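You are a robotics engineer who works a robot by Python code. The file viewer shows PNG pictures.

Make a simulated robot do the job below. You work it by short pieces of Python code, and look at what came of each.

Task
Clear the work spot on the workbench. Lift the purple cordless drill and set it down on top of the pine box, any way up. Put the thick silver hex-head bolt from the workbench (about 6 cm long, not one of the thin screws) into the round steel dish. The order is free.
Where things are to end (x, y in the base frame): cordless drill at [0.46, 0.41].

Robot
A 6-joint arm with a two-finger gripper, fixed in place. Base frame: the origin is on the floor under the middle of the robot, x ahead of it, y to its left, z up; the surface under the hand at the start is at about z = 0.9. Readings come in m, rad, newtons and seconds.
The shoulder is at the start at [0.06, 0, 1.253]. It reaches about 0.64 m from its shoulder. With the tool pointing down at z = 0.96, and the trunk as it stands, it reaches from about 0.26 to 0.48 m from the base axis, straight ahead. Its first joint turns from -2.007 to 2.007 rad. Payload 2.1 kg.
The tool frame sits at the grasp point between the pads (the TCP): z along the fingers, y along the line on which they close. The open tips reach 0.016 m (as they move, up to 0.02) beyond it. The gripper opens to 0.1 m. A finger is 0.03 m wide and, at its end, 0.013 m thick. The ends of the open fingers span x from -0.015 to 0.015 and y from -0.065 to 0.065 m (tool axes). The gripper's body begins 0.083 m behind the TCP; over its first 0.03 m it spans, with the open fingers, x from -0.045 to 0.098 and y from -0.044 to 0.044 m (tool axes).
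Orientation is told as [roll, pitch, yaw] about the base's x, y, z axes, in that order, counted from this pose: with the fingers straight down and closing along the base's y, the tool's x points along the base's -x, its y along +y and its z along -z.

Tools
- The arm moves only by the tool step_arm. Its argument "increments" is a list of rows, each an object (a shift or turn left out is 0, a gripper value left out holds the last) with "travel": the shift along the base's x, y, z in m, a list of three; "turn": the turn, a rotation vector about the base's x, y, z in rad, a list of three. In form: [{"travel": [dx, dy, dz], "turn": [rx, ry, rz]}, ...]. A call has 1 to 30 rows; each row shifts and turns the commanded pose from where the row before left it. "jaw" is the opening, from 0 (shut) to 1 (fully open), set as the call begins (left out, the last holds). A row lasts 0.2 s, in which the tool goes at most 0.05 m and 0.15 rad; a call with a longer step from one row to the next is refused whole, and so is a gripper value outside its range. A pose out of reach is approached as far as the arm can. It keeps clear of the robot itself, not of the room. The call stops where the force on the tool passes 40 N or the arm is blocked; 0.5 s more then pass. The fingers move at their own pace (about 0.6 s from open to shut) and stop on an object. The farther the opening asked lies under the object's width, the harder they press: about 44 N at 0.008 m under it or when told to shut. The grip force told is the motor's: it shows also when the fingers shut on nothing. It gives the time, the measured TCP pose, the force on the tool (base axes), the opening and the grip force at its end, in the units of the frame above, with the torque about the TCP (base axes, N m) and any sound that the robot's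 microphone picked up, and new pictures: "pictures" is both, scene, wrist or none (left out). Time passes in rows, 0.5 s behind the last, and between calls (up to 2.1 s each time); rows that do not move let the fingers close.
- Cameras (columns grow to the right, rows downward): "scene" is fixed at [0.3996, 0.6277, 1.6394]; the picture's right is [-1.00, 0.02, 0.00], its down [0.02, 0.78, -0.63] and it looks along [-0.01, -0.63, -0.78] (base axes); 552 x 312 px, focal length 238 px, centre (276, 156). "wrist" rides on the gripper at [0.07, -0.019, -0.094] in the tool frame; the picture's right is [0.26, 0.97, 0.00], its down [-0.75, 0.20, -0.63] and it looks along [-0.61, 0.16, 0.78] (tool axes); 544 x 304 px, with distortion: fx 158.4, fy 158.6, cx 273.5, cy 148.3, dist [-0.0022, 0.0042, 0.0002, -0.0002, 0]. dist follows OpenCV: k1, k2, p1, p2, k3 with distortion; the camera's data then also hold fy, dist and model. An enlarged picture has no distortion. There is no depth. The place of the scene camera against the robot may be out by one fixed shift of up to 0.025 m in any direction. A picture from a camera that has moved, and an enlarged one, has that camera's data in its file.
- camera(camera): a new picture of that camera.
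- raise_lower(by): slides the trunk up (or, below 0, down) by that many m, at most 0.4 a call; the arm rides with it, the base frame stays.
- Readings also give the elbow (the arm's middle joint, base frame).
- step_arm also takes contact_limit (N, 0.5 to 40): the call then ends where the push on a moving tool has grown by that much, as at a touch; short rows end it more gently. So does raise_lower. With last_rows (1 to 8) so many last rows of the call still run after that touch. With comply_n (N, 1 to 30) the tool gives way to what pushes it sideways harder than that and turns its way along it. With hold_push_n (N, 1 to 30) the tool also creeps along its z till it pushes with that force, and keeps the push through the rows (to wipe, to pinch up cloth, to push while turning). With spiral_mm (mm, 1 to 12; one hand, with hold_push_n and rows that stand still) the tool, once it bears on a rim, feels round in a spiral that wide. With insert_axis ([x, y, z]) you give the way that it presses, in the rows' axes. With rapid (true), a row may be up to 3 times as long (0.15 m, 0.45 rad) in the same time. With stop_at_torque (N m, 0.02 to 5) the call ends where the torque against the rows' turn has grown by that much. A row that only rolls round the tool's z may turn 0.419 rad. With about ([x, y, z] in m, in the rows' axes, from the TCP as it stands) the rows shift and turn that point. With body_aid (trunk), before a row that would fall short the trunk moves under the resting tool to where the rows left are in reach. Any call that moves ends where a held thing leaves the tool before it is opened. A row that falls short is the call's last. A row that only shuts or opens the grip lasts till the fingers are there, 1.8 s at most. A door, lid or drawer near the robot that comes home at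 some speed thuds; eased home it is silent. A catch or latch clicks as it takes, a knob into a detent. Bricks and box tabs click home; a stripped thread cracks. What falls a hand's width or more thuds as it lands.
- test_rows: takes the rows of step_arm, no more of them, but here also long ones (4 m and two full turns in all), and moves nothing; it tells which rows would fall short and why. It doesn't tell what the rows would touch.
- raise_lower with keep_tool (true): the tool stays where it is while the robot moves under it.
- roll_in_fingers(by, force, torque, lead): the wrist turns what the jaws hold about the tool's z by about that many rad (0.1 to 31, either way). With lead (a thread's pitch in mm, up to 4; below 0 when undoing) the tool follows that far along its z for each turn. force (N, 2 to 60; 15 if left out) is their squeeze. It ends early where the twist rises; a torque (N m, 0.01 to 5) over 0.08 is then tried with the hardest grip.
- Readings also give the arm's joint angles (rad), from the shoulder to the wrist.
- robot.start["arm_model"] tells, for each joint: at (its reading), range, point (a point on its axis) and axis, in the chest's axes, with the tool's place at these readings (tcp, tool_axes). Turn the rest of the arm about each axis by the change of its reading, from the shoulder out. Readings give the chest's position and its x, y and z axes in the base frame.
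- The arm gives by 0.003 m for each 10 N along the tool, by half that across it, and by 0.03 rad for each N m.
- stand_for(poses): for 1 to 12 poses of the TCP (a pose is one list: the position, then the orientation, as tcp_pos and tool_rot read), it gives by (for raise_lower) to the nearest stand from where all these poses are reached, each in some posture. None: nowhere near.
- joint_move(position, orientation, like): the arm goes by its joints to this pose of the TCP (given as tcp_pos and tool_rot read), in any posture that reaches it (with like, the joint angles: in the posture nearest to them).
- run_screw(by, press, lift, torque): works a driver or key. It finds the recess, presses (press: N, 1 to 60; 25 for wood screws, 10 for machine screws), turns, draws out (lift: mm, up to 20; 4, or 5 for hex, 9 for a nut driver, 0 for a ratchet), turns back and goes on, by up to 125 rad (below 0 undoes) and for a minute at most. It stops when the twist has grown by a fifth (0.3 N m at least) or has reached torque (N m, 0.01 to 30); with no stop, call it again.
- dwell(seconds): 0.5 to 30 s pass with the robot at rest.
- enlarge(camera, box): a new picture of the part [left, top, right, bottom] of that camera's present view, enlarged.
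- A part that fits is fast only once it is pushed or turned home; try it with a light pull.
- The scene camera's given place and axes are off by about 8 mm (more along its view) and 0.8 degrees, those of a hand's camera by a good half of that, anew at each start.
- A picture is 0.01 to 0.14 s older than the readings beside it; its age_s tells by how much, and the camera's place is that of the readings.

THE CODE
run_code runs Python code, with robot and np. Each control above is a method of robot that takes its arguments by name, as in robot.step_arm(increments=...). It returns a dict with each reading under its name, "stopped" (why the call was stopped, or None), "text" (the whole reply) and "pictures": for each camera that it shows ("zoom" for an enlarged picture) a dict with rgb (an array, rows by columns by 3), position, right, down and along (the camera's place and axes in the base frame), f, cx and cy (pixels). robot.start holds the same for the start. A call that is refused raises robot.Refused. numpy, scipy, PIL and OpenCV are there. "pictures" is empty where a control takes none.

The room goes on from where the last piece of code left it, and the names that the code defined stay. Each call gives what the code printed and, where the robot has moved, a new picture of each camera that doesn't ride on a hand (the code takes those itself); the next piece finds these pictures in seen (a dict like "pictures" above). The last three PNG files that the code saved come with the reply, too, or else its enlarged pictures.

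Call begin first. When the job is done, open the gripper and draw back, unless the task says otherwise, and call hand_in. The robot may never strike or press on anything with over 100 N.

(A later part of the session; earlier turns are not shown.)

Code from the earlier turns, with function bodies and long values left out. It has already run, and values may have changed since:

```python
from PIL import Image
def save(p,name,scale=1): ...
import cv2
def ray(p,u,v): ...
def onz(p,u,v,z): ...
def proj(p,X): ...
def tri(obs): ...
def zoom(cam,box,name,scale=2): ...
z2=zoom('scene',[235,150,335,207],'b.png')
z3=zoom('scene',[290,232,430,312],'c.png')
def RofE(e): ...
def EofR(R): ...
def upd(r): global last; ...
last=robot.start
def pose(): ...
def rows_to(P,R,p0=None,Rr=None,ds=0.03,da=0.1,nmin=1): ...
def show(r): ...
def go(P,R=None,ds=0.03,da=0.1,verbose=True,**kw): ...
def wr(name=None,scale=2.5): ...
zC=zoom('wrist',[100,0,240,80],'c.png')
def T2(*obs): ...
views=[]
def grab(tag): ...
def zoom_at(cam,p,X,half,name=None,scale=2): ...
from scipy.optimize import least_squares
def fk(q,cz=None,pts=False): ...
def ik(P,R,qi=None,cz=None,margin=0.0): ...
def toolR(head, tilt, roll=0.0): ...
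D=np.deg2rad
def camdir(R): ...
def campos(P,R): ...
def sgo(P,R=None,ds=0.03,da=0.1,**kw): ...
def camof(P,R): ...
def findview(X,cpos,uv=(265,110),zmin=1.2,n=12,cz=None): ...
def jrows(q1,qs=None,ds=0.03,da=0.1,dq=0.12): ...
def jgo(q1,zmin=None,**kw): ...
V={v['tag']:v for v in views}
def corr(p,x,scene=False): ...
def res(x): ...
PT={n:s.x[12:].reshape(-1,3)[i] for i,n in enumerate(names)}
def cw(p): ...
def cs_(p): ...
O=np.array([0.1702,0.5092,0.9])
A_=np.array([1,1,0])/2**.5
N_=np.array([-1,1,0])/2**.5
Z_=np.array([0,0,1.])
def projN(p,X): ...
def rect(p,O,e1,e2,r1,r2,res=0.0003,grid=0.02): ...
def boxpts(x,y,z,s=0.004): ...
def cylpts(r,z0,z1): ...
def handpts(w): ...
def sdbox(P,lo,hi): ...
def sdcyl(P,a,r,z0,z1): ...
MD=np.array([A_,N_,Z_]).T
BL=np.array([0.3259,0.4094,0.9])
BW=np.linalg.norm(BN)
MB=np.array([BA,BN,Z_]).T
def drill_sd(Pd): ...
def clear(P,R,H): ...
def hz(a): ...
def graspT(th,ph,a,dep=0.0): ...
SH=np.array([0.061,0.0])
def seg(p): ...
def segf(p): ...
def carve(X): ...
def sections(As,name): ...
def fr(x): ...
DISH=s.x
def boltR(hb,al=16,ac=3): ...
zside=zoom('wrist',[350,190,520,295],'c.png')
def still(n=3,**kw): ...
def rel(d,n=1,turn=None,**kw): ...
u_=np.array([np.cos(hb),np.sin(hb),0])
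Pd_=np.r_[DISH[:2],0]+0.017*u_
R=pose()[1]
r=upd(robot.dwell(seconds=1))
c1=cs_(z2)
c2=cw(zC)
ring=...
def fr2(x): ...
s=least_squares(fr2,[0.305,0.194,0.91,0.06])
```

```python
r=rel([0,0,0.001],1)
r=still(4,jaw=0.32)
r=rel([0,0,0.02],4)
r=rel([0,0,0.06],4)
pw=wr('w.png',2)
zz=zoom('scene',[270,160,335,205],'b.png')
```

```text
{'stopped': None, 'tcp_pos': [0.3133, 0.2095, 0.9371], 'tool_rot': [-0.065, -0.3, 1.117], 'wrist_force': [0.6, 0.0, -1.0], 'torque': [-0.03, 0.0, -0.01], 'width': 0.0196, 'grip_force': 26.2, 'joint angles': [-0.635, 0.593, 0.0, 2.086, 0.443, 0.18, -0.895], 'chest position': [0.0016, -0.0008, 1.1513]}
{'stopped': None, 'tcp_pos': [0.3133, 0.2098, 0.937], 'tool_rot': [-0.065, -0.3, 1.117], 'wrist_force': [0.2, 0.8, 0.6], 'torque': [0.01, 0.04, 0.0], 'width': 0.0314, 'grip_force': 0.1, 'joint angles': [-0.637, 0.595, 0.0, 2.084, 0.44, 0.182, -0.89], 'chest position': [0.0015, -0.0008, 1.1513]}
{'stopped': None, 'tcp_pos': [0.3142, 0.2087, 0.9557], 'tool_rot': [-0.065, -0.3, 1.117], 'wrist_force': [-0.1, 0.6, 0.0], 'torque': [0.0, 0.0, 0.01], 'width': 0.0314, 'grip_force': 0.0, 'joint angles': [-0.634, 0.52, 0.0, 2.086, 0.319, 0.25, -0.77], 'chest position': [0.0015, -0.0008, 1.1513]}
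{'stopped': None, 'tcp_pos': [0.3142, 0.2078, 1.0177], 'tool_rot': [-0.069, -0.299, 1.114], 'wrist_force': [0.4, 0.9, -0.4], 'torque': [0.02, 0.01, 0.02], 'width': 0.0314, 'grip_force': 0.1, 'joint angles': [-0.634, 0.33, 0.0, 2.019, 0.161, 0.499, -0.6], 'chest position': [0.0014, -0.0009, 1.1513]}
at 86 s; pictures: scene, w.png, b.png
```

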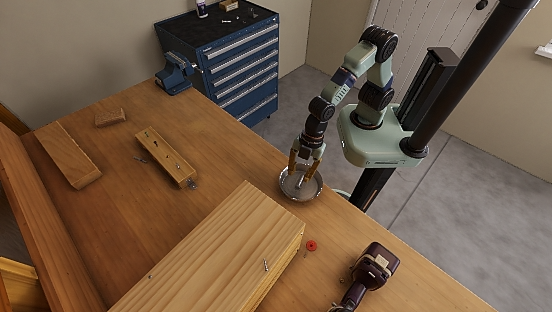

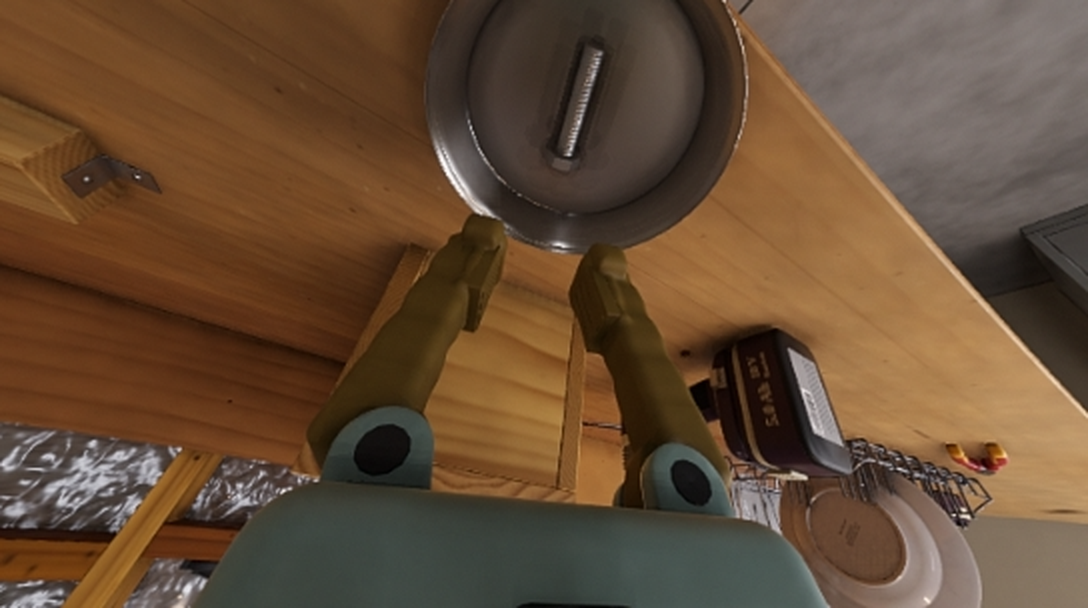

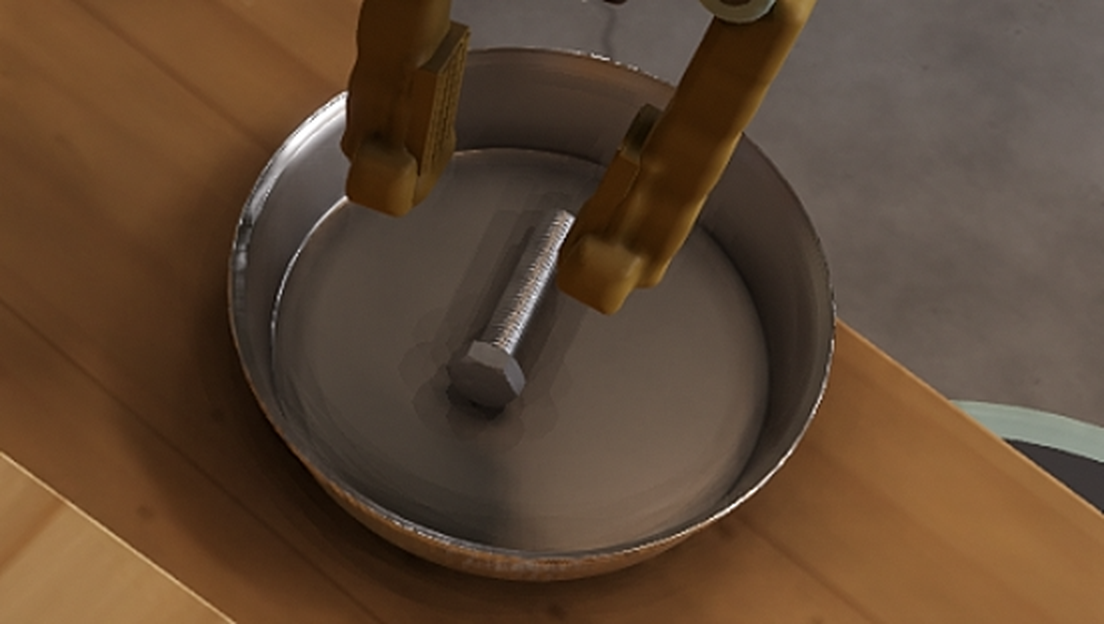

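```python
c=cw(zside); cc=c['position']-O; print(cc@A_,cc@N_,cc[2])
im=rect(c,O,A_,Z_,(-0.1,0.16),(-0.02,0.15),res=0.00022,grid=0.01); Image.fromarray((255*(im/255.)**0.75).astype(np.uint8)).save('a.png')
c=cw(V['b1']['drill'] if 'b1' in V else views[-1]['drill']); cc=c['position']-O; print(cc@A_,cc@N_,cc[2])
im=rect(c,O,A_,Z_,(-0.1,0.16),(-0.02,0.15),res=0.00022,grid=0.01); Image.fromarray((255*(im/255.)**0.75).astype(np.uint8)).save('b.png')
z3n=robot.enlarge(camera='scene',box=[290,232,430,312])['pictures']['zoom']
dd=np.abs(z3n['rgb'].astype(float)-z3['rgb']).max(2); Image.fromarray(np.clip(dd*3,0,255).astype(np.uint8)).save('c.png')
```

```text
-0.1528502028932029 -0.5844893082026439 0.15203010067539668
-0.1659843800582311 -0.45426598806133534 0.23240519608441723
at 86 s; pictures: a.png, b.png, c.png
```

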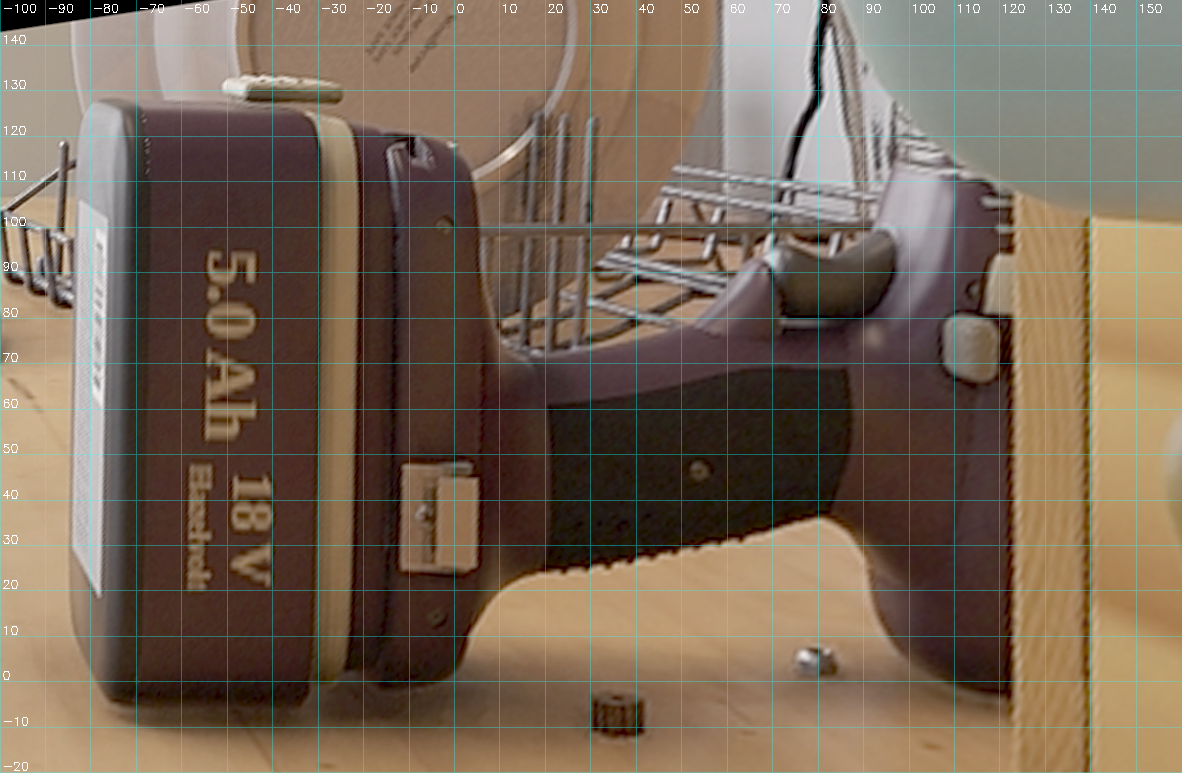

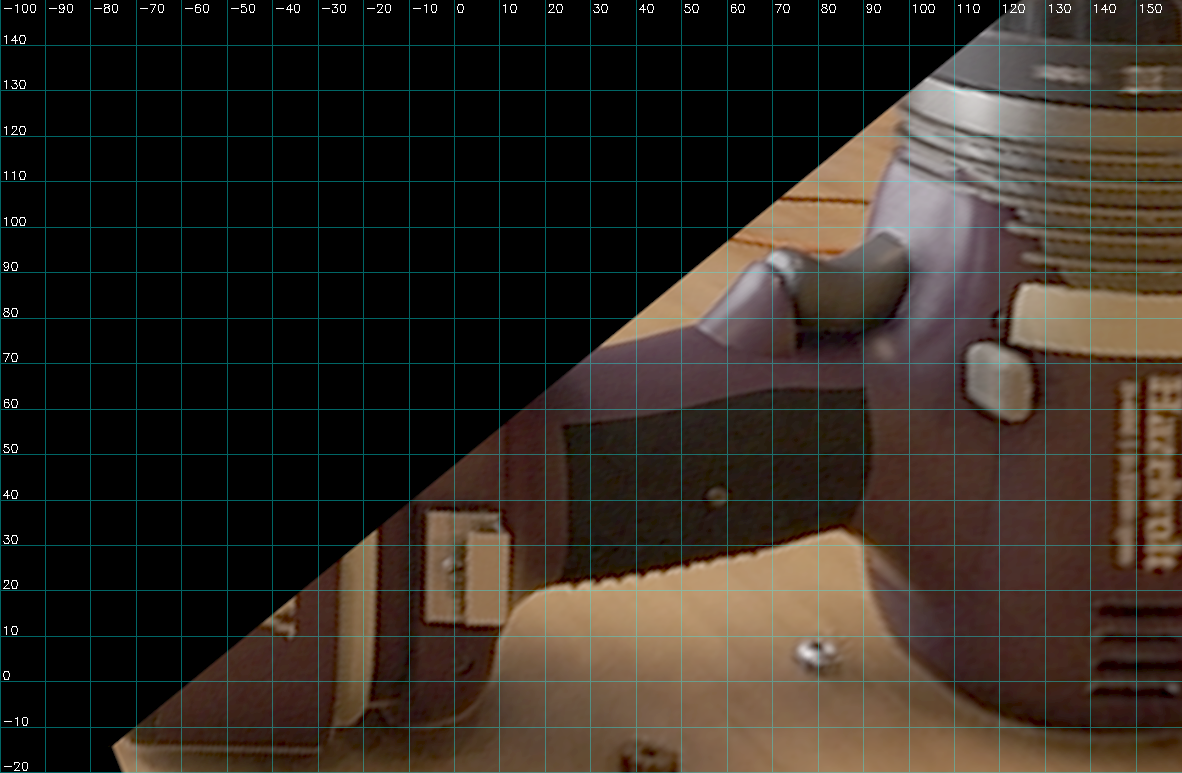

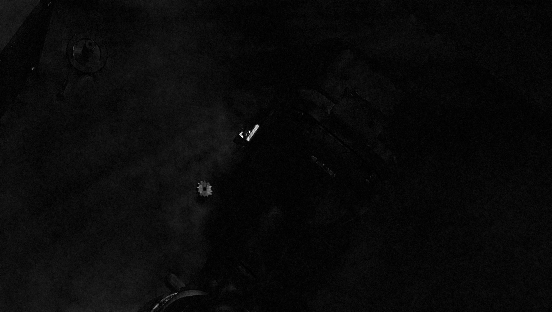

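```python
def rbox(P,lo,hi,r):
    return sdbox(P,np.array(lo)+r,np.array(hi)-r)-r
def drill_sd(Pd):
    return dict(batt=rbox(Pd,[-0.080,-0.037,0],[-0.026,0.037,0.127],0.006),btn=sdbox(Pd,[-0.049,-0.014,0.12],[-0.025,0.014,0.132]),
      foot=np.minimum(np.minimum(rbox(Pd,[-0.04,-0.034,0],[-0.001,0.034,0.120],0.010),rbox(Pd,[-0.02,-0.02,0.01],[0.003,0.02,0.115],0.005)),rbox(Pd,[-0.02,-0.02,0.015],[0.010,0.02,0.082],0.008)),
      clip=sdbox(Pd,[-0.022,-0.044,0.028],[-0.003,-0.03,0.055]),
      trig=sdbox(Pd,[0.07,-0.008,0.07],[0.097,0.008,0.099]),
      rev=sdbox(Pd,[0.1,-0.033,0.066],[0.112,0.028,0.084]),
      motor=np.minimum(sdcyl(Pd,0.135,0.033,0,0.15),sdcyl(Pd,0.135,0.024,0.15,0.24)),
      sgear=sdcyl(Pd-[0,-0.039,0],0.025,0.006,0,0.009),nut=sdcyl(Pd-[0,0.009,0],0.084,0.005,0,0.006),
      gear=sdcyl(Pd-[0,-0.159,0],0.009,0.014,0,0.025))
def hz(a): return 0.053+(a-0.05)*0.17
H=handpts(0.056)
resl=[]
for th in range(12,28,2):
  for ph in range(38,66,4):
    for a in (0.048,0.052,0.056):
        P,R=graspT(D(th),D(ph),a,0.002)
        reach=np.linalg.norm((P-0.22*R[:,2])[:2]-SH)
        if reach>0.4205: continue
        c=clear(P,R,H);ks=sorted(c,key=c.get)[:5]; resl.append((c[ks[0]],th,ph,a,reach,np.degrees(np.arccos(-R[2,2])),{k:round(c[k]*1000,1) for k in ks}))
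resl.sort(key=lambda t:-t[0])
for r_ in resl[:16]: print('%.4f th%d ph%d a%.3f reach%.3f tilt%.0f'%r_[:6],{k:float(v) for k,v in r_[6].items()})
```

```text
0.0050 th20 ph54 a0.056 reach0.415 tilt61 {'fingers-bench': 5.0, 'body-foot': 5.4, 'fingers-trig': 6.6, 'fingers-foot': 7.1, 'back-foot': 8.2}
0.0044 th20 ph58 a0.056 reach0.415 tilt64 {'fingers-bench': 4.4, 'fingers-trig': 5.3, 'body-foot': 8.0, 'fingers-foot': 8.1, 'back-foot': 11.7}
0.0044 th22 ph58 a0.056 reach0.409 tilt65 {'fingers-bench': 4.4, 'fingers-trig': 5.1, 'body-foot': 5.5, 'fingers-foot': 5.7, 'back-batt': 8.8}
0.0044 th18 ph54 a0.052 reach0.417 tilt60 {'fingers-bench': 4.4, 'fingers-foot': 5.8, 'body-foot': 6.4, 'back-batt': 9.1, 'fingers-trig': 9.5}
0.0040 th18 ph50 a0.052 reach0.418 tilt56 {'body-foot': 4.0, 'fingers-foot': 4.4, 'fingers-bench': 5.2, 'back-batt': 5.6, 'back-foot': 6.3}
0.0039 th20 ph62 a0.056 reach0.415 tilt68 {'fingers-bench': 3.9, 'fingers-trig': 4.3, 'fingers-foot': 10.0, 'body-foot': 11.2, 'fingers-sgear': 12.7}
0.0039 th22 ph62 a0.056 reach0.409 tilt68 {'fingers-bench': 3.9, 'fingers-trig': 4.3, 'fingers-foot': 7.6, 'body-foot': 8.8, 'fingers-sgear': 11.8}
0.0038 th24 ph62 a0.056 reach0.403 tilt69 {'fingers-bench': 3.8, 'fingers-trig': 4.3, 'fingers-foot': 5.3, 'body-foot': 6.5, 'back-batt': 8.9}
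0.0038 th18 ph58 a0.052 reach0.417 tilt63 {'fingers-bench': 3.8, 'fingers-foot': 6.8, 'fingers-trig': 8.6, 'body-foot': 9.2, 'fingers-sgear': 11.5}
0.0038 th16 ph54 a0.048 reach0.420 tilt59 {'fingers-bench': 3.8, 'fingers-foot': 4.4, 'body-foot': 7.6, 'back-batt': 10.1, 'fingers-sgear': 11.5}
0.0037 th16 ph50 a0.048 reach0.420 tilt55 {'fingers-foot': 3.7, 'fingers-bench': 4.6, 'body-foot': 5.1, 'back-batt': 6.3, 'back-foot': 8.2}
0.0037 th20 ph58 a0.052 reach0.411 tilt64 {'fingers-bench': 3.7, 'fingers-foot': 4.3, 'body-foot': 6.9, 'fingers-trig': 8.6, 'back-batt': 9.8}
0.0033 th20 ph54 a0.052 reach0.411 tilt61 {'fingers-foot': 3.3, 'body-foot': 4.1, 'fingers-bench': 4.3, 'back-batt': 6.4, 'back-foot': 8.2}
0.0033 th18 ph62 a0.052 reach0.417 tilt67 {'fingers-bench': 3.3, 'fingers-trig': 8.0, 'fingers-foot': 8.5, 'fingers-sgear': 9.8, 'body-foot': 12.4}
0.0032 th20 ph62 a0.052 reach0.411 tilt68 {'fingers-bench': 3.2, 'fingers-foot': 6.3, 'fingers-trig': 8.0, 'fingers-sgear': 9.0, 'body-foot': 10.3}
0.0032 th16 ph58 a0.048 reach0.420 tilt63 {'fingers-bench': 3.2, 'fingers-foot': 5.2, 'fingers-sgear': 9.2, 'body-foot': 10.4, 'fingers-trig': 12.3}
at 86 s; pictures: none, as the robot has not moved
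```

```python
PG,RG=graspT(D(19),D(54),0.053,0.002); print(PG,RG[:,2],RG[:,0],EofR(RG))
CZ=1.09
qg,e=ik(PG,RG,[-1.1,1.3,0,0.4,1.0,0.9,0.5],cz=CZ); print(qg,e)
def rep(P,R,n=5,H_=None):
    c=clear(P,R,H_ or H); return {k:round(float(c[k])*1000) for k in sorted(c,key=c.get)[:n]}
def armclear(q,cz):
    p,R,J=fk(q,cz,True); S=np.r_[np.linspace(J[1],J[2],8),np.linspace(J[2],J[4],8)]
    return round(float(min(sdbox((S-BL)@MB,[0,0,0],[0.45,BW,0.189]).min(),min(v.min() for v in drill_sd((S-O)@MD).values()),(S[:,2]-0.94).min())-0.045)*1000)
PP=PG-0.045*RG[:,2]
path=[PG-b*RG[:,2] for b in (0,0.015,0.03,0.045)]+[PP+[0,0,h] for h in (0.02,0.04,0.06,0.09,0.12,0.15)]
q=qg
for P in path:
    q,e=ik(P,RG,q,cz=CZ); print(P,q,round(e,4),armclear(q,CZ),rep(P,RG))
qW0=q
```

```text
[0.2082 0.545  0.9545] [-0.2515  0.8303 -0.4973] [0.8251 0.4526 0.3383] [-1.0139  0.3452 -2.6399]
[-1.0611  1.3033  0.      0.688   1.2486  0.7186  2.682 ] 1.2991009547833307e-08
[0.2082 0.545  0.9545] [-1.0611  1.3033  0.      0.688   1.2486  0.7186  2.682 ] 0.0 33 {'fingers-bench': 5, 'body-foot': 6, 'fingers-foot': 6, 'back-batt': 8, 'fingers-trig': 9}
[0.212  0.5326 0.962 ] [-1.038   1.2002  0.      0.8679  1.3295  0.7171  2.5612] 0.0 39 {'fingers-foot': 8, 'fingers-trig': 9, 'fingers-bench': 12, 'fingers-sgear': 15, 'back-batt': 18}
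[0.2157 0.5201 0.9694] [-1.0139  1.1191  0.      1.0004  1.3796  0.7265  2.4784] 0.0 45 {'fingers-foot': 10, 'fingers-trig': 12, 'fingers-sgear': 14, 'fingers-bench': 19, 'fingers-batt': 24}
[0.2195 0.5077 0.9769] [-0.9888  1.049   0.      1.1084  1.4115  0.7408  2.4171] 0.0 53 {'fingers-foot': 10, 'fingers-sgear': 18, 'fingers-trig': 19, 'cam-box': 19, 'fingers-bench': 27}
[0.2195 0.5077 0.9969] [-0.9888  0.9994  0.      1.1045  1.3547  0.7508  2.4945] 0.0 54 {'fingers-foot': 15, 'cam-box': 19, 'fingers-trig': 25, 'fingers-clip': 30, 'fingers-batt': 35}
[0.2195 0.5077 1.0169] [-0.9888  0.9559  0.      1.0884  1.2936  0.7653  2.5787] 0.0 60 {'fingers-foot': 25, 'cam-box': 29, 'body-box': 35, 'fingers-trig': 36, 'fingers-clip': 37}
[0.2195 0.5077 1.0369] [-0.9888  0.9191  0.      1.0593  1.2295  0.7854  2.6684] 0.0 68 {'fingers-foot': 32, 'body-box': 35, 'fingers-trig': 37, 'wrist-box': 39, 'cam-box': 43}
[0.2195 0.5077 1.0669] [-0.9889  0.8782  0.      0.9887  1.1305  0.8279  2.8113] 0.0 86 {'body-box': 37, 'fingers-foot': 38, 'wrist-box': 49, 'fingers-trig': 51, 'fingers-motor': 54}
[0.2195 0.5077 1.0969] [-0.9889  0.8595  0.      0.8766  1.0308  0.8896  2.9636] 0.0 105 {'body-box': 51, 'fingers-foot': 51, 'fingers-motor': 57, 'fingers-box': 60, 'fingers-batt': 66}
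[0.2195 0.5077 1.1269] [-0.9848  0.8076  0.      0.8643  1.0181  0.911   3.002 ] 0.0073 105 {'fingers-motor': 60, 'fingers-box': 72, 'body-box': 72, 'fingers-foot': 73, 'fingers-btn': 80}
at 86 s; pictures: none, as the robot has not moved
```

```python
r=upd(robot.raise_lower(by=1.27-last['chest position'][2])); show(r)
cz=last['chest position'][2]
qA,_=ik(PP+[0,0,0.04],RG,qg,cz=CZ)
def checkj(q1,qs=None,cz=None):
    qs=np.array(last['joint angles']) if qs is None else qs
    cz=cz or last['chest position'][2]; m=[]
    for s in np.linspace(0,1,21):
        q=qs+(q1-qs)*s;p,R=fk(q,cz);c=clear(p,R,H);k=min(c,key=c.get);m.append((round(c[k]*1000),k,armclear(q,cz),p))
    return min(m,key=lambda t:t[0]),min(t[2] for t in m)
qm=np.array([-0.75,0.45,0,1.35,0.6,0.9,1.0])
print(fk(qm)[0],checkj(qm),checkj(qA,qm))
```

```text
{'stopped': None, 'tcp_pos': [0.3146, 0.2088, 1.1344], 'tool_rot': [-0.065, -0.3, 1.116], 'wrist_force': [0.3, 0.0, 0.8], 'torque': [0.0, -0.05, 0.03], 'width': 0.0314, 'grip_force': 0.1, 'joint angles': [-0.635, 0.332, 0.0, 2.018, 0.161, 0.501, -0.599], 'chest position': [-0.0002, 0.001, 1.2679]}
[0.3065 0.3618 1.2655] ((114, 'fingers-box', 283, array([0.3242, 0.2631, 1.172 ])), 283) ((68, 'fingers-motor', 191, array([0.2195, 0.5077, 1.1948])), 191)
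at 88 s; pictures: scene
```

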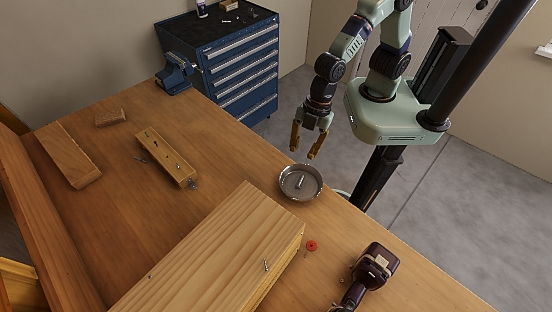

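```python
still(1,jaw=0.56)
r=jgo(qm,zmin=1.12)
if r: r=jgo(qA,zmin=1.18)
pw=wr('w.png',2)
print(rep(*pose()))
```

```text
{'stopped': None, 'tcp_pos': [0.3147, 0.2076, 1.1348], 'tool_rot': [-0.065, -0.3, 1.116], 'wrist_force': [0.4, 0.2, -0.2], 'torque': [-0.03, 0.0, 0.0], 'width': 0.0558, 'grip_force': 0.1, 'joint angles': [-0.634, 0.332, 0.0, 2.019, 0.162, 0.499, -0.602], 'chest position': [-0.0002, 0.0009, 1.2679]}
{'stopped': None, 'tcp_pos': [0.3057, 0.3619, 1.2666], 'tool_rot': [0.634, 0.293, -0.435], 'wrist_force': [0.0, 0.3, 0.9], 'torque': [0.01, 0.0, 0.0], 'width': 0.0558, 'grip_force': 0.0, 'joint angles': [-0.752, 0.454, 0.0, 1.34, 0.592, 0.902, 1.014], 'chest position': [-0.0004, 0.0008, 1.2679]}
{'stopped': None, 'tcp_pos': [0.2185, 0.5087, 1.1938], 'tool_rot': [-1.012, 0.347, -2.642], 'wrist_force': [-0.6, 0.1, 0.0], 'torque': [-0.07, 0.02, 0.02], 'width': 0.0558, 'grip_force': 0.0, 'joint angles': [-0.988, 0.962, 0.0, 1.082, 1.295, 0.763, 2.576], 'chest position': [-0.0003, 0.001, 1.2679]}
{'fingers-motor': 67, 'fingers-box': 121, 'body-box': 129, 'fingers-btn': 130, 'fingers-foot': 132}
at 98 s; pictures: scene, w.png
```

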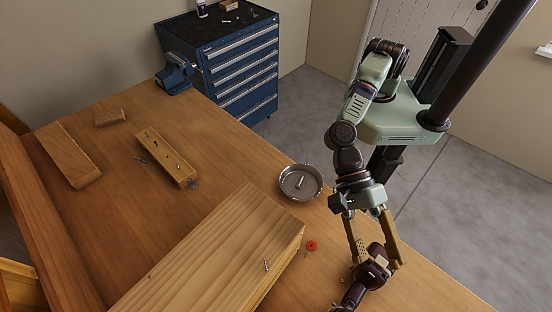

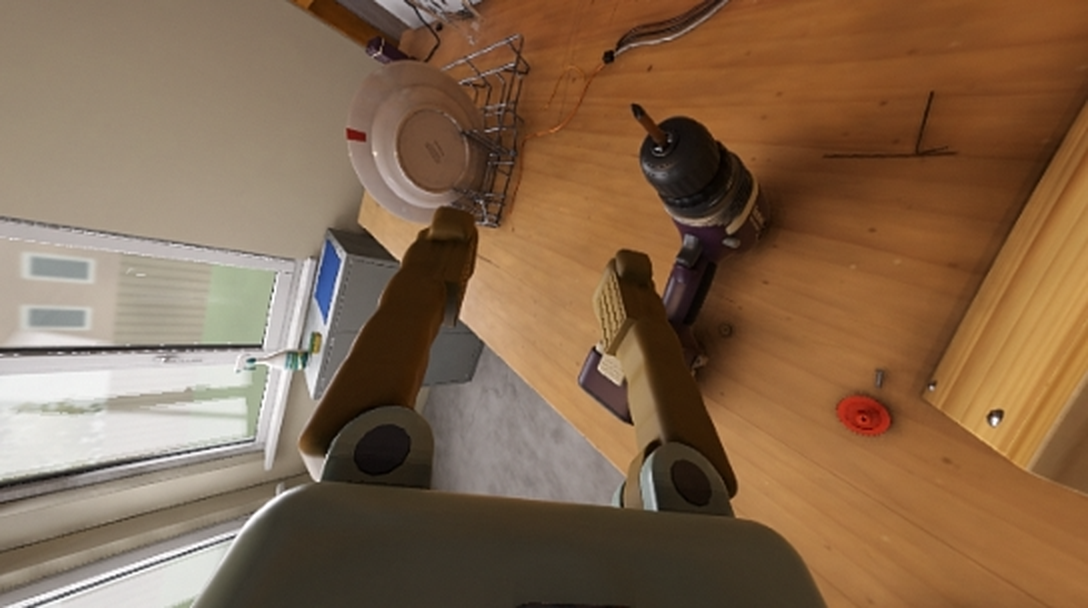

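```python
def overlay(c,name,scale=2):
    im=np.asarray(Image.fromarray(np.asarray(c['rgb']).astype(np.uint8)).resize((c['rgb'].shape[1]*scale,c['rgb'].shape[0]*scale),Image.LANCZOS)).copy()
    im=(255*(im/255.)**0.7).astype(np.uint8)
    for n in ['led','tip','b1','b2','b3','b4','sgear','nut','stem']:
        u,v=proj(c,PT[n])*scale; cv2.circle(im,(int(u),int(v)),3,(0,255,0),1)
    t=np.linspace(0,2*np.pi,40)
    for a in (0.025,0.053):
        X=O+np.c_[a+0*t,0.0175*np.cos(t),hz(a)+0.0248*np.sin(t)]@MD.T
        cv2.polylines(im,[np.int32(projN(c,X)*scale)],True,(0,255,255),1)
    Image.fromarray(im).save(name)
r=upd(robot.raise_lower(by=-0.10,contact_limit=5)); show(r); print(rep(*pose()))
pw=wr(); zq=zoom_at('wrist',cw(pw),PG+[0,0,0.04],150); overlay(cw(zq),'a.png')
```

```text
{'stopped': None, 'tcp_pos': [0.2197, 0.5084, 1.0932], 'tool_rot': [-1.012, 0.352, -2.643], 'wrist_force': [0.1, 0.1, -0.2], 'torque': [-0.02, -0.04, 0.02], 'width': 0.0558, 'grip_force': 0.0, 'joint angles': [-0.988, 0.96, 0.0, 1.084, 1.297, 0.763, 2.573], 'chest position': [0.0, 0.0013, 1.1678]}
{'body-box': 49, 'fingers-foot': 50, 'fingers-motor': 55, 'fingers-box': 59, 'wrist-box': 64}
at 104 s; pictures: scene, a.png
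```

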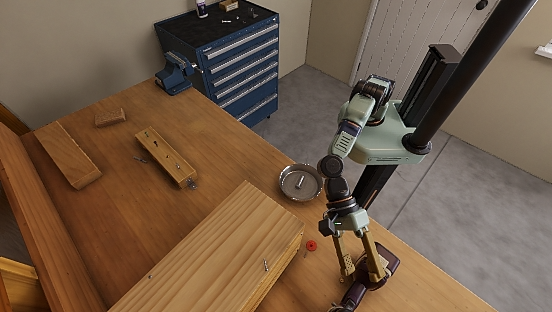

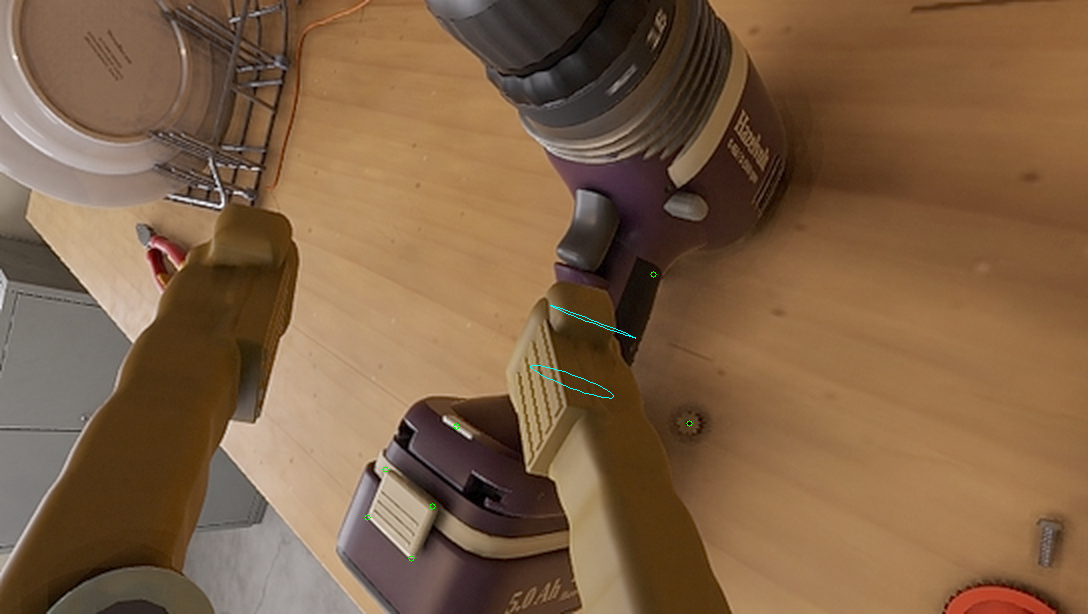

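```python
r=upd(robot.raise_lower(by=CZ-last['chest position'][2],contact_limit=5)); show(r); print(rep(*pose()))
if not r['stopped']:
    r=sgo(PP,RG,ds=0.006,contact_limit=4); print(rep(*pose()))
pw=wr('w.png',2); zq=zoom_at('wrist',cw(pw),PG,150); overlay(cw(zq),'a.png')
zz=zoom('scene',[290,215,430,312],'b.png')
```

```text
{'stopped': None, 'tcp_pos': [0.2203, 0.5076, 1.0169], 'tool_rot': [-1.014, 0.347, -2.644], 'wrist_force': [0.1, 1.0, 0.3], 'torque': [0.03, 0.02, 0.0], 'width': 0.0558, 'grip_force': 0.1, 'joint angles': [-0.988, 0.963, 0.0, 1.086, 1.302, 0.761, 2.566], 'chest position': [-0.0009, -0.0006, 1.0922]}
{'fingers-foot': 26, 'cam-box': 28, 'body-box': 35, 'fingers-trig': 37, 'wrist-box': 37}
{'stopped': None, 'tcp_pos': [0.2184, 0.5082, 0.9763], 'tool_rot': [-1.014, 0.347, -2.644], 'wrist_force': [0.0, 0.8, -0.4], 'torque': [0.02, 0.01, 0.04], 'width': 0.0558, 'grip_force': 0.1, 'joint angles': [-0.988, 1.058, 0.0, 1.108, 1.424, 0.738, 2.398], 'chest position': [-0.0009, -0.0007, 1.0922]}
{'fingers-foot': 9, 'fingers-sgear': 18, 'fingers-trig': 19, 'cam-box': 20, 'fingers-bench': 26}
at 112 s; pictures: scene, w.png, a.png, b.png
```

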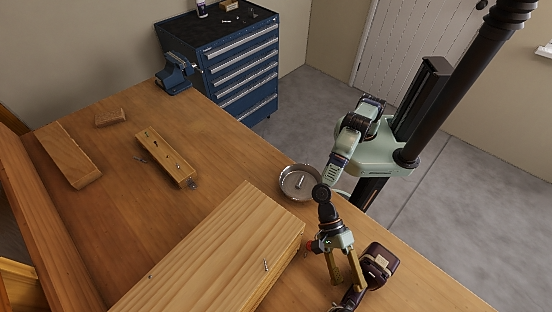

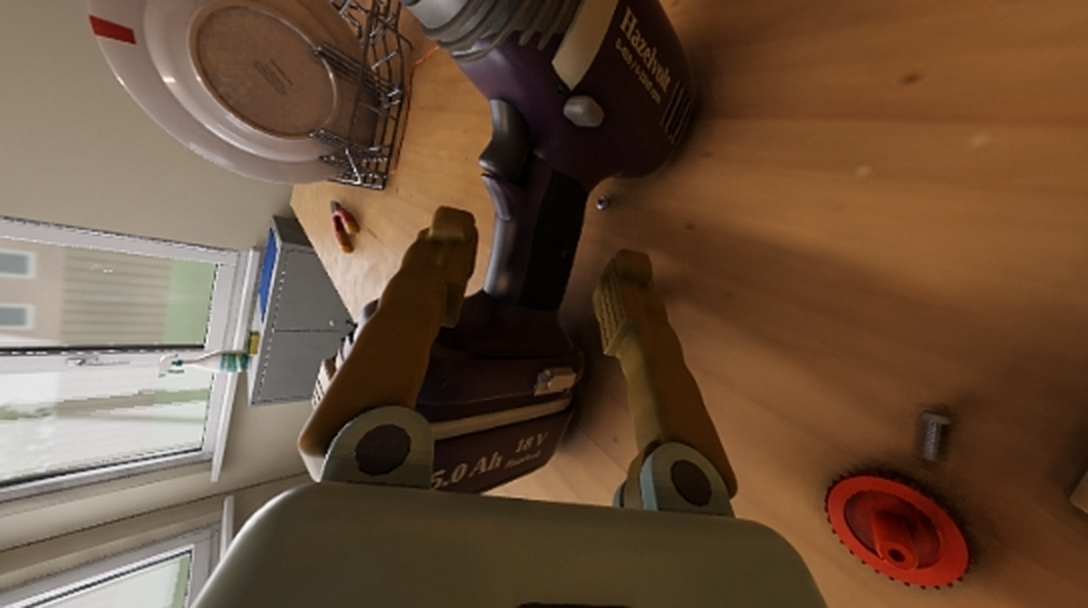

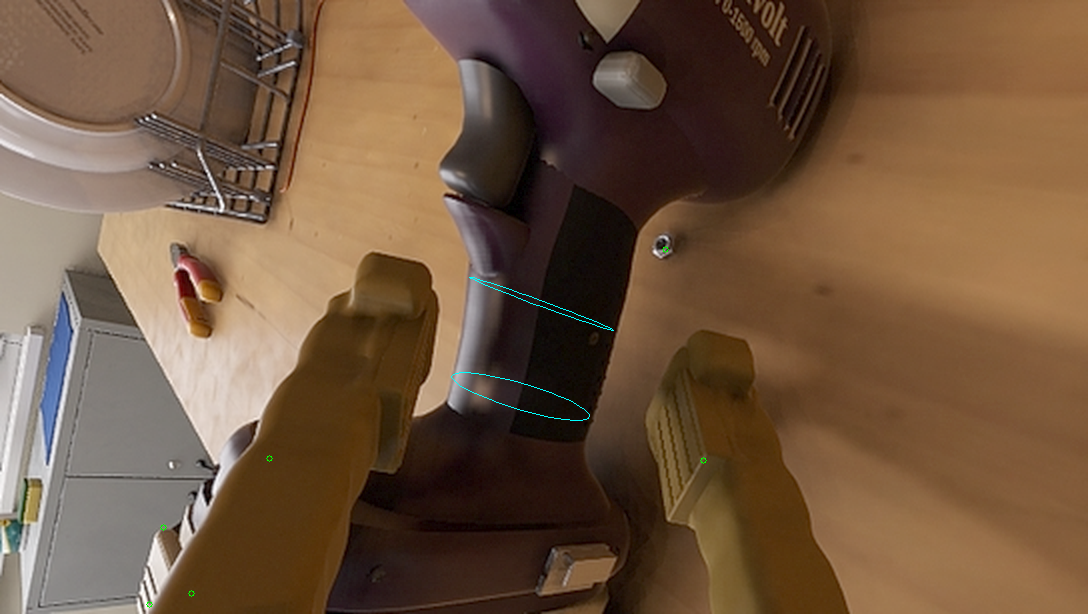

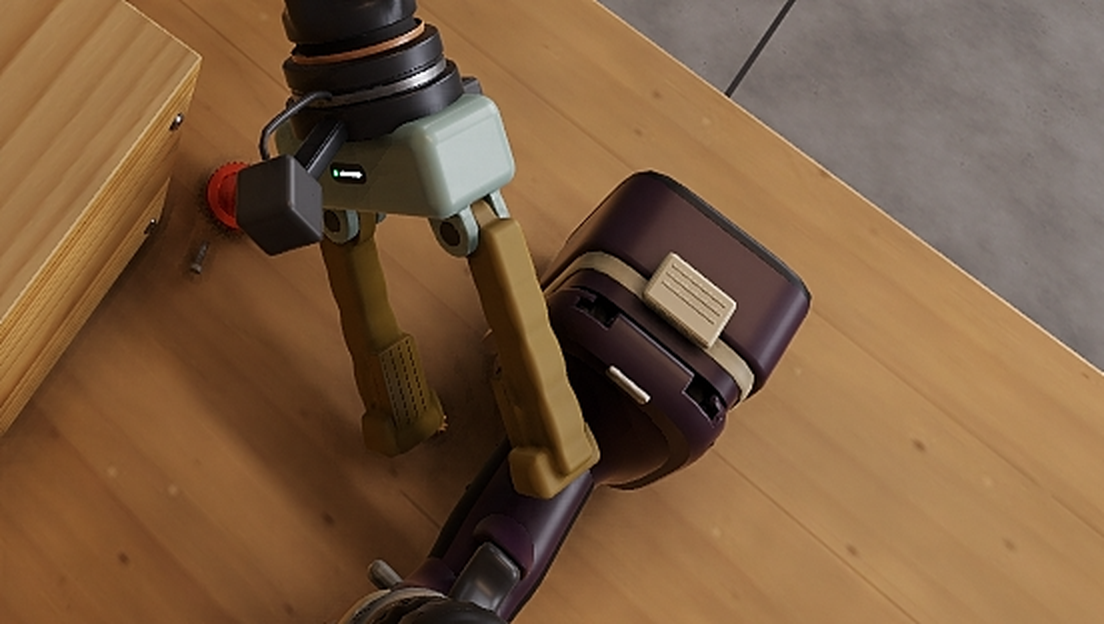

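```python
r=sgo(PG-0.02*RG[:,2],RG,ds=0.004,contact_limit=3); print(rep(*pose()))
pw=wr(); zq=zoom_at('wrist',cw(pw),PG,130); overlay(cw(zq),'c.png')
if r and not r['stopped']:
    r=sgo(PG,RG,ds=0.003,contact_limit=3); print(rep(*pose()))
print('offset in tool',RG.T@(pose()[0]-PG))
pw=wr(); zq=zoom_at('wrist',cw(pw),PG,130); overlay(cw(zq),'a.png')
zz=zoom('scene',[310,225,430,312],'b.png')
```

```text
{'stopped': None, 'tcp_pos': [0.2138, 0.5294, 0.9642], 'tool_rot': [-1.012, 0.349, -2.631], 'wrist_force': [0.0, -0.1, 0.3], 'torque': [-0.01, 0.0, 0.0], 'width': 0.0558, 'grip_force': 0.0, 'joint angles': [-1.026, 1.187, 0.0, 0.895, 1.342, 0.728, 2.529], 'chest position': [-0.0009, -0.0006, 1.0922]}
{'fingers-trig': 8, 'fingers-foot': 10, 'fingers-bench': 14, 'fingers-sgear': 15, 'body-batt': 21}
{'stopped': None, 'tcp_pos': [0.2081, 0.5446, 0.954], 'tool_rot': [-1.016, 0.341, -2.643], 'wrist_force': [-0.2, 0.4, -0.1], 'torque': [0.0, 0.02, 0.0], 'width': 0.0558, 'grip_force': 0.0, 'joint angles': [-1.058, 1.304, 0.0, 0.698, 1.264, 0.719, 2.667], 'chest position': [-0.0009, -0.0006, 1.0922]}
{'fingers-bench': 4, 'fingers-foot': 5, 'body-foot': 5, 'back-batt': 8, 'fingers-trig': 9}
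offset in tool [-0.0004  0.0005 -0.0001]
at 115 s; pictures: scene, c.png, a.png, b.png
```

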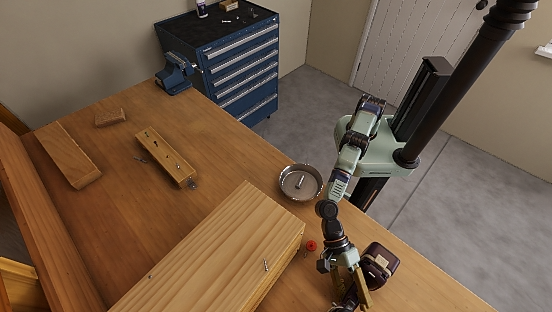

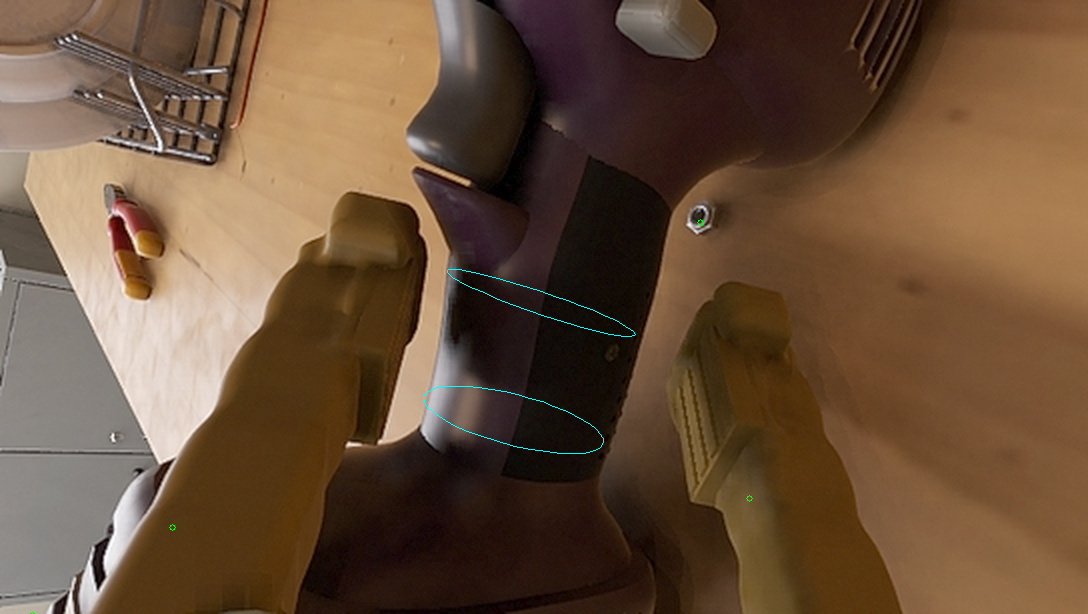

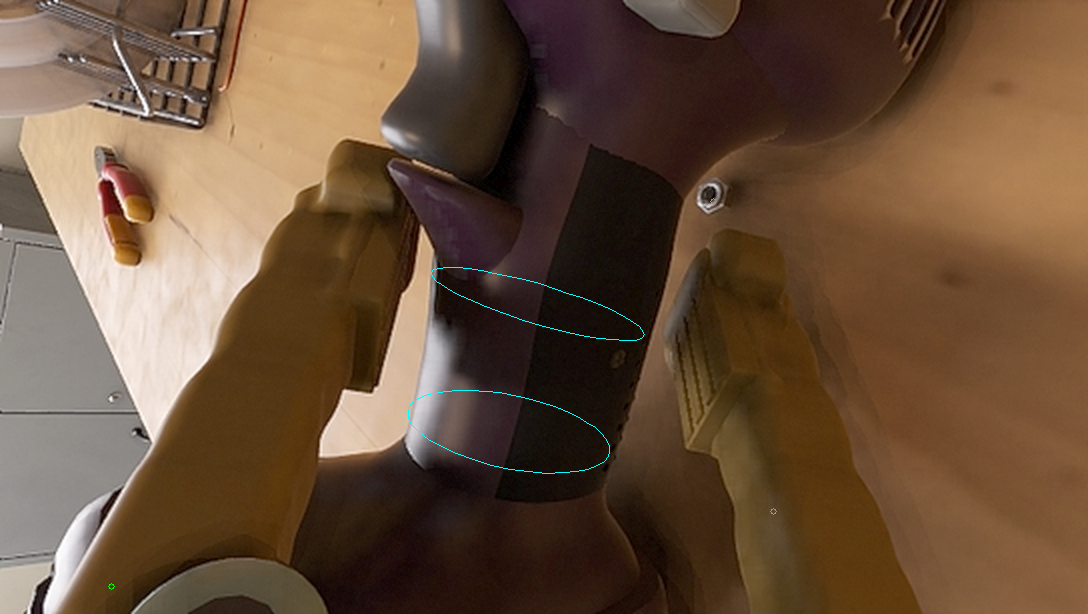

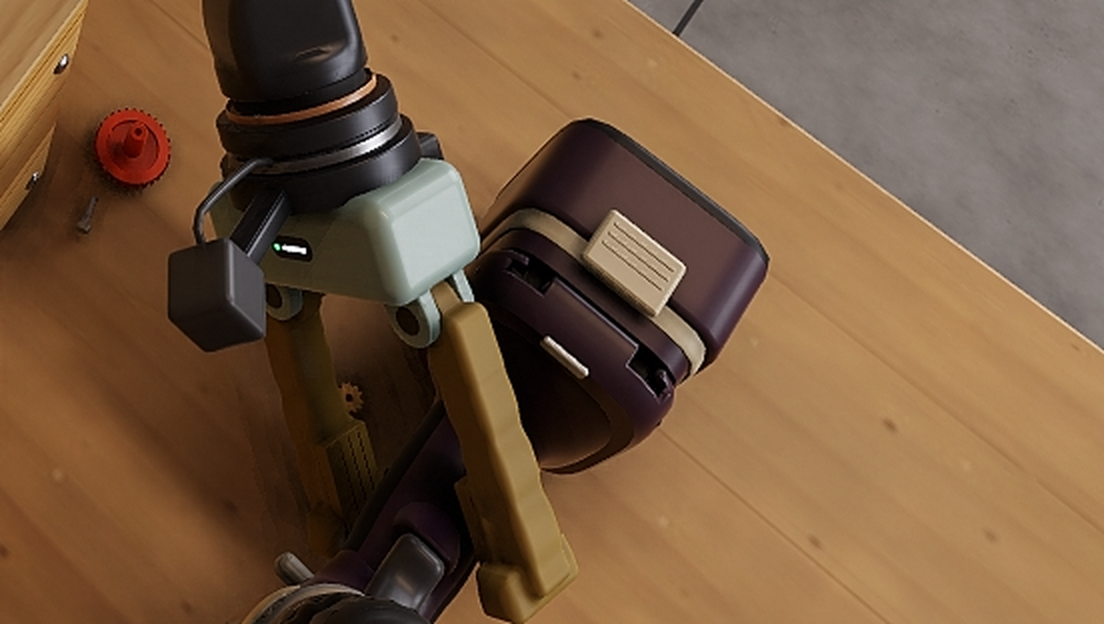

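```python
def handview(name=None,box=(130,40,410,200)):
    z=robot.enlarge(camera='wrist',box=list(box))['pictures']['zoom']
    if name: save(z,name,2)
    return z
hv0=handview(); full0=wr()
r=still(3,jaw=0.48)
r=still(3,jaw=0.44)
r=still(3,jaw=0.40)
hv1=handview('a.png')
zz=zoom('scene',[310,225,430,312],'b.png')
```

```text
{'stopped': None, 'tcp_pos': [0.2081, 0.545, 0.9537], 'tool_rot': [-1.016, 0.34, -2.643], 'wrist_force': [-0.6, 0.1, 0.0], 'torque': [-0.02, -0.02, 0.03], 'width': 0.0477, 'grip_force': 0.1, 'joint angles': [-1.058, 1.309, 0.0, 0.689, 1.258, 0.719, 2.672], 'chest position': [-0.0009, -0.0006, 1.0922]}
{'stopped': None, 'tcp_pos': [0.208, 0.5447, 0.9544], 'tool_rot': [-1.018, 0.342, -2.642], 'wrist_force': [-0.4, -0.6, 0.9], 'torque': [0.02, 0.02, -0.02], 'width': 0.0435, 'grip_force': 0.2, 'joint angles': [-1.058, 1.304, 0.0, 0.696, 1.26, 0.719, 2.67], 'chest position': [-0.001, -0.0006, 1.0922]}
{'stopped': None, 'tcp_pos': [0.208, 0.5448, 0.9542], 'tool_rot': [-1.012, 0.345, -2.639], 'wrist_force': [0.0, -0.7, 1.3], 'torque': [-0.01, -0.12, 0.04], 'width': 0.0424, 'grip_force': 9.7, 'joint angles': [-1.059, 1.307, 0.0, 0.691, 1.253, 0.717, 2.674], 'chest position': [-0.0011, -0.0009, 1.0922]}
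at 119 s; pictures: scene, a.png, b.png
```

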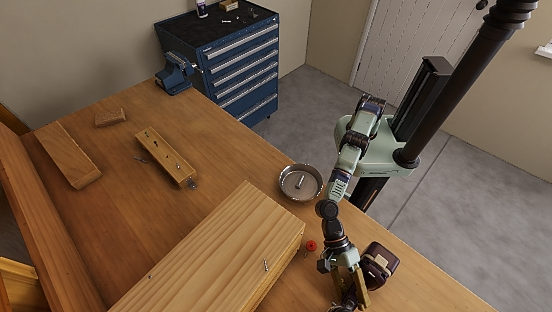

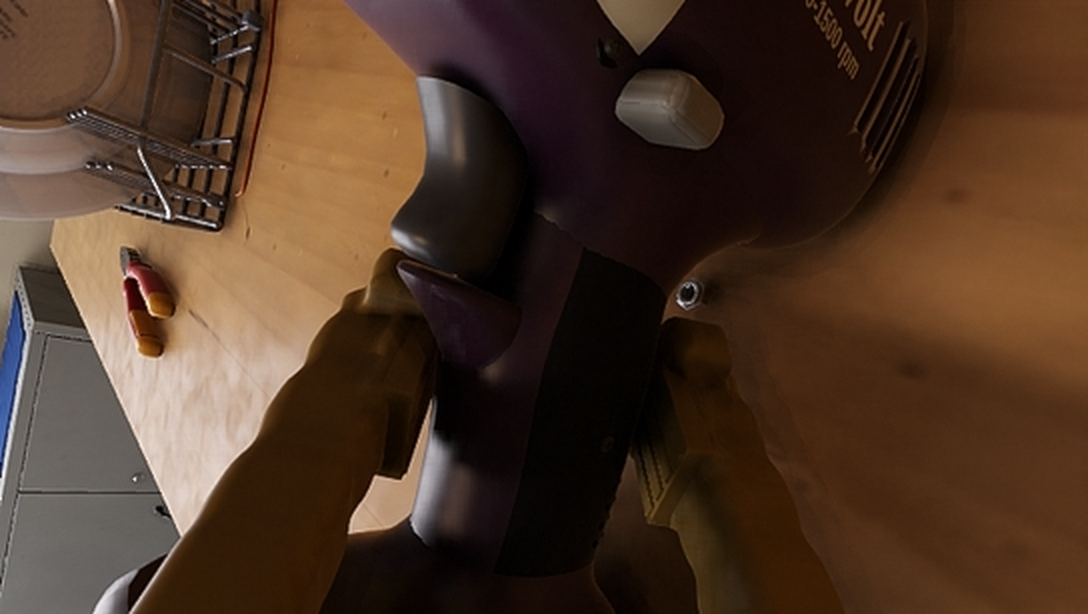

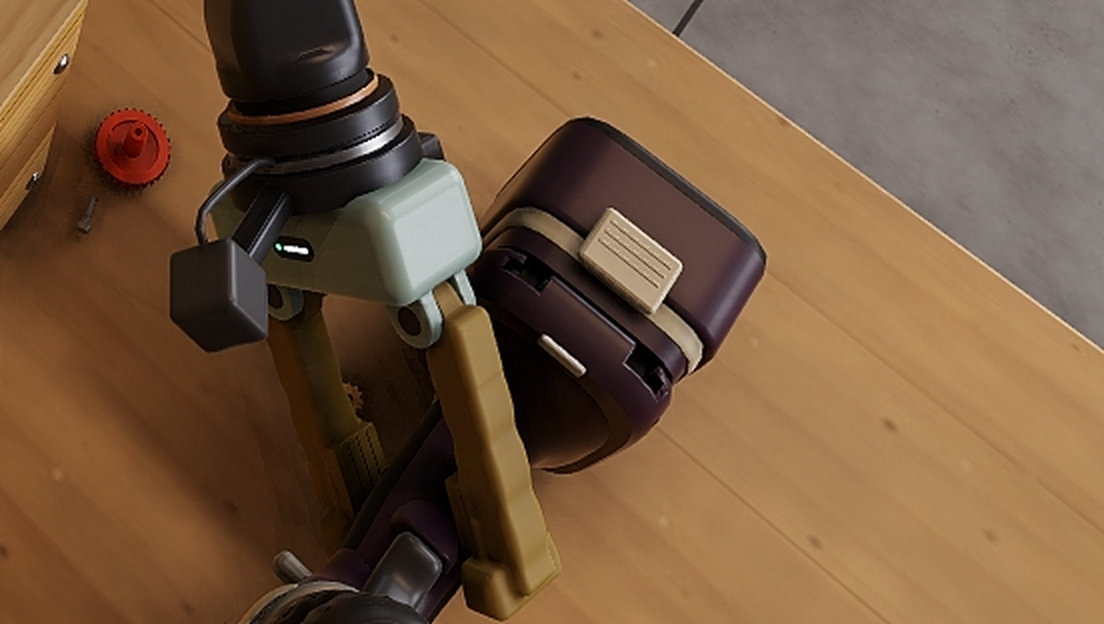

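```python
r=still(4,jaw=0.0); print(r['text'][-300:])
hv2=handview('c.png'); Pgr,Rgr=pose()
r=rel([0,0,0.02],8); print(r['text'][-200:])
r=upd(robot.dwell(seconds=1.5)); show(r)
hv3=handview('a.png')
zz=zoom('scene',[310,225,430,312],'b.png')
```

```text
{'stopped': None, 'tcp_pos': [0.2084, 0.5443, 0.9539], 'tool_rot': [-1.008, 0.353, -2.639], 'wrist_force': [-1.1, -2.3, 0.8], 'torque': [0.02, -0.55, -0.02], 'width': 0.0417, 'grip_force': 37.8, 'joint angles': [-1.059, 1.306, 0.0, 0.693, 1.251, 0.714, 2.669], 'chest position': [-0.0003, 0.0004, 1.0927]}
59, 1.306, 0.0, 0.693, 1.251, 0.714, 2.669]
elbow: [0.1671, 0.1903, 1.1201]
joints allow a turn about the tool's z of: [0.349, -5.585]
trunk travel left (down, up): [-0.726, 0.264]
chest position: [-0.0003, 0.0004, 1.0927]
chest axes: [[1.0, 0.0, 0.0004], [0.0, 1.0, 0.0003], [-0.0004, -0.0003, 1.0]]
{'stopped': None, 'tcp_pos': [0.2089, 0.5488, 0.9733], 'tool_rot': [-1.006, 0.335, -2.632], 'wrist_force': [0.0, -0.3, -19.1], 'torque': [0.13, -0.15, -0.03], 'width': 0.0417, 'grip_force': 37.8, 'joint angles': [-1.025, 1.079, 0.0, 1.025, 1.389, 0.73, 2.485], 'chest position': [0.0015, 0.0307, 1.0942]}
e tool's z of: [0.175, -5.76]
trunk travel left (down, up): [-0.726, 0.264]
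chest position: [0.0015, 0.0307, 1.0942]
chest axes: [[1.0, 0.0, -0.0014], [0.0, 0.9996, -0.0276], [0.0014, 0.0276, 0.9996]]
{'stopped': None, 'tcp_pos': [0.2107, 0.5497, 0.9738], 'tool_rot': [-1.003, 0.331, -2.628], 'wrist_force': [-0.1, 0.8, -18.6], 'torque': [0.13, -0.15, 0.02], 'width': 0.0412, 'grip_force': 37.6, 'joint angles': [-1.023, 1.084, 0.0, 1.009, 1.37, 0.735, 2.505], 'chest position': [0.0015, 0.0308, 1.0942]}
at 126 s; pictures: scene, c.png, a.png, b.png
```

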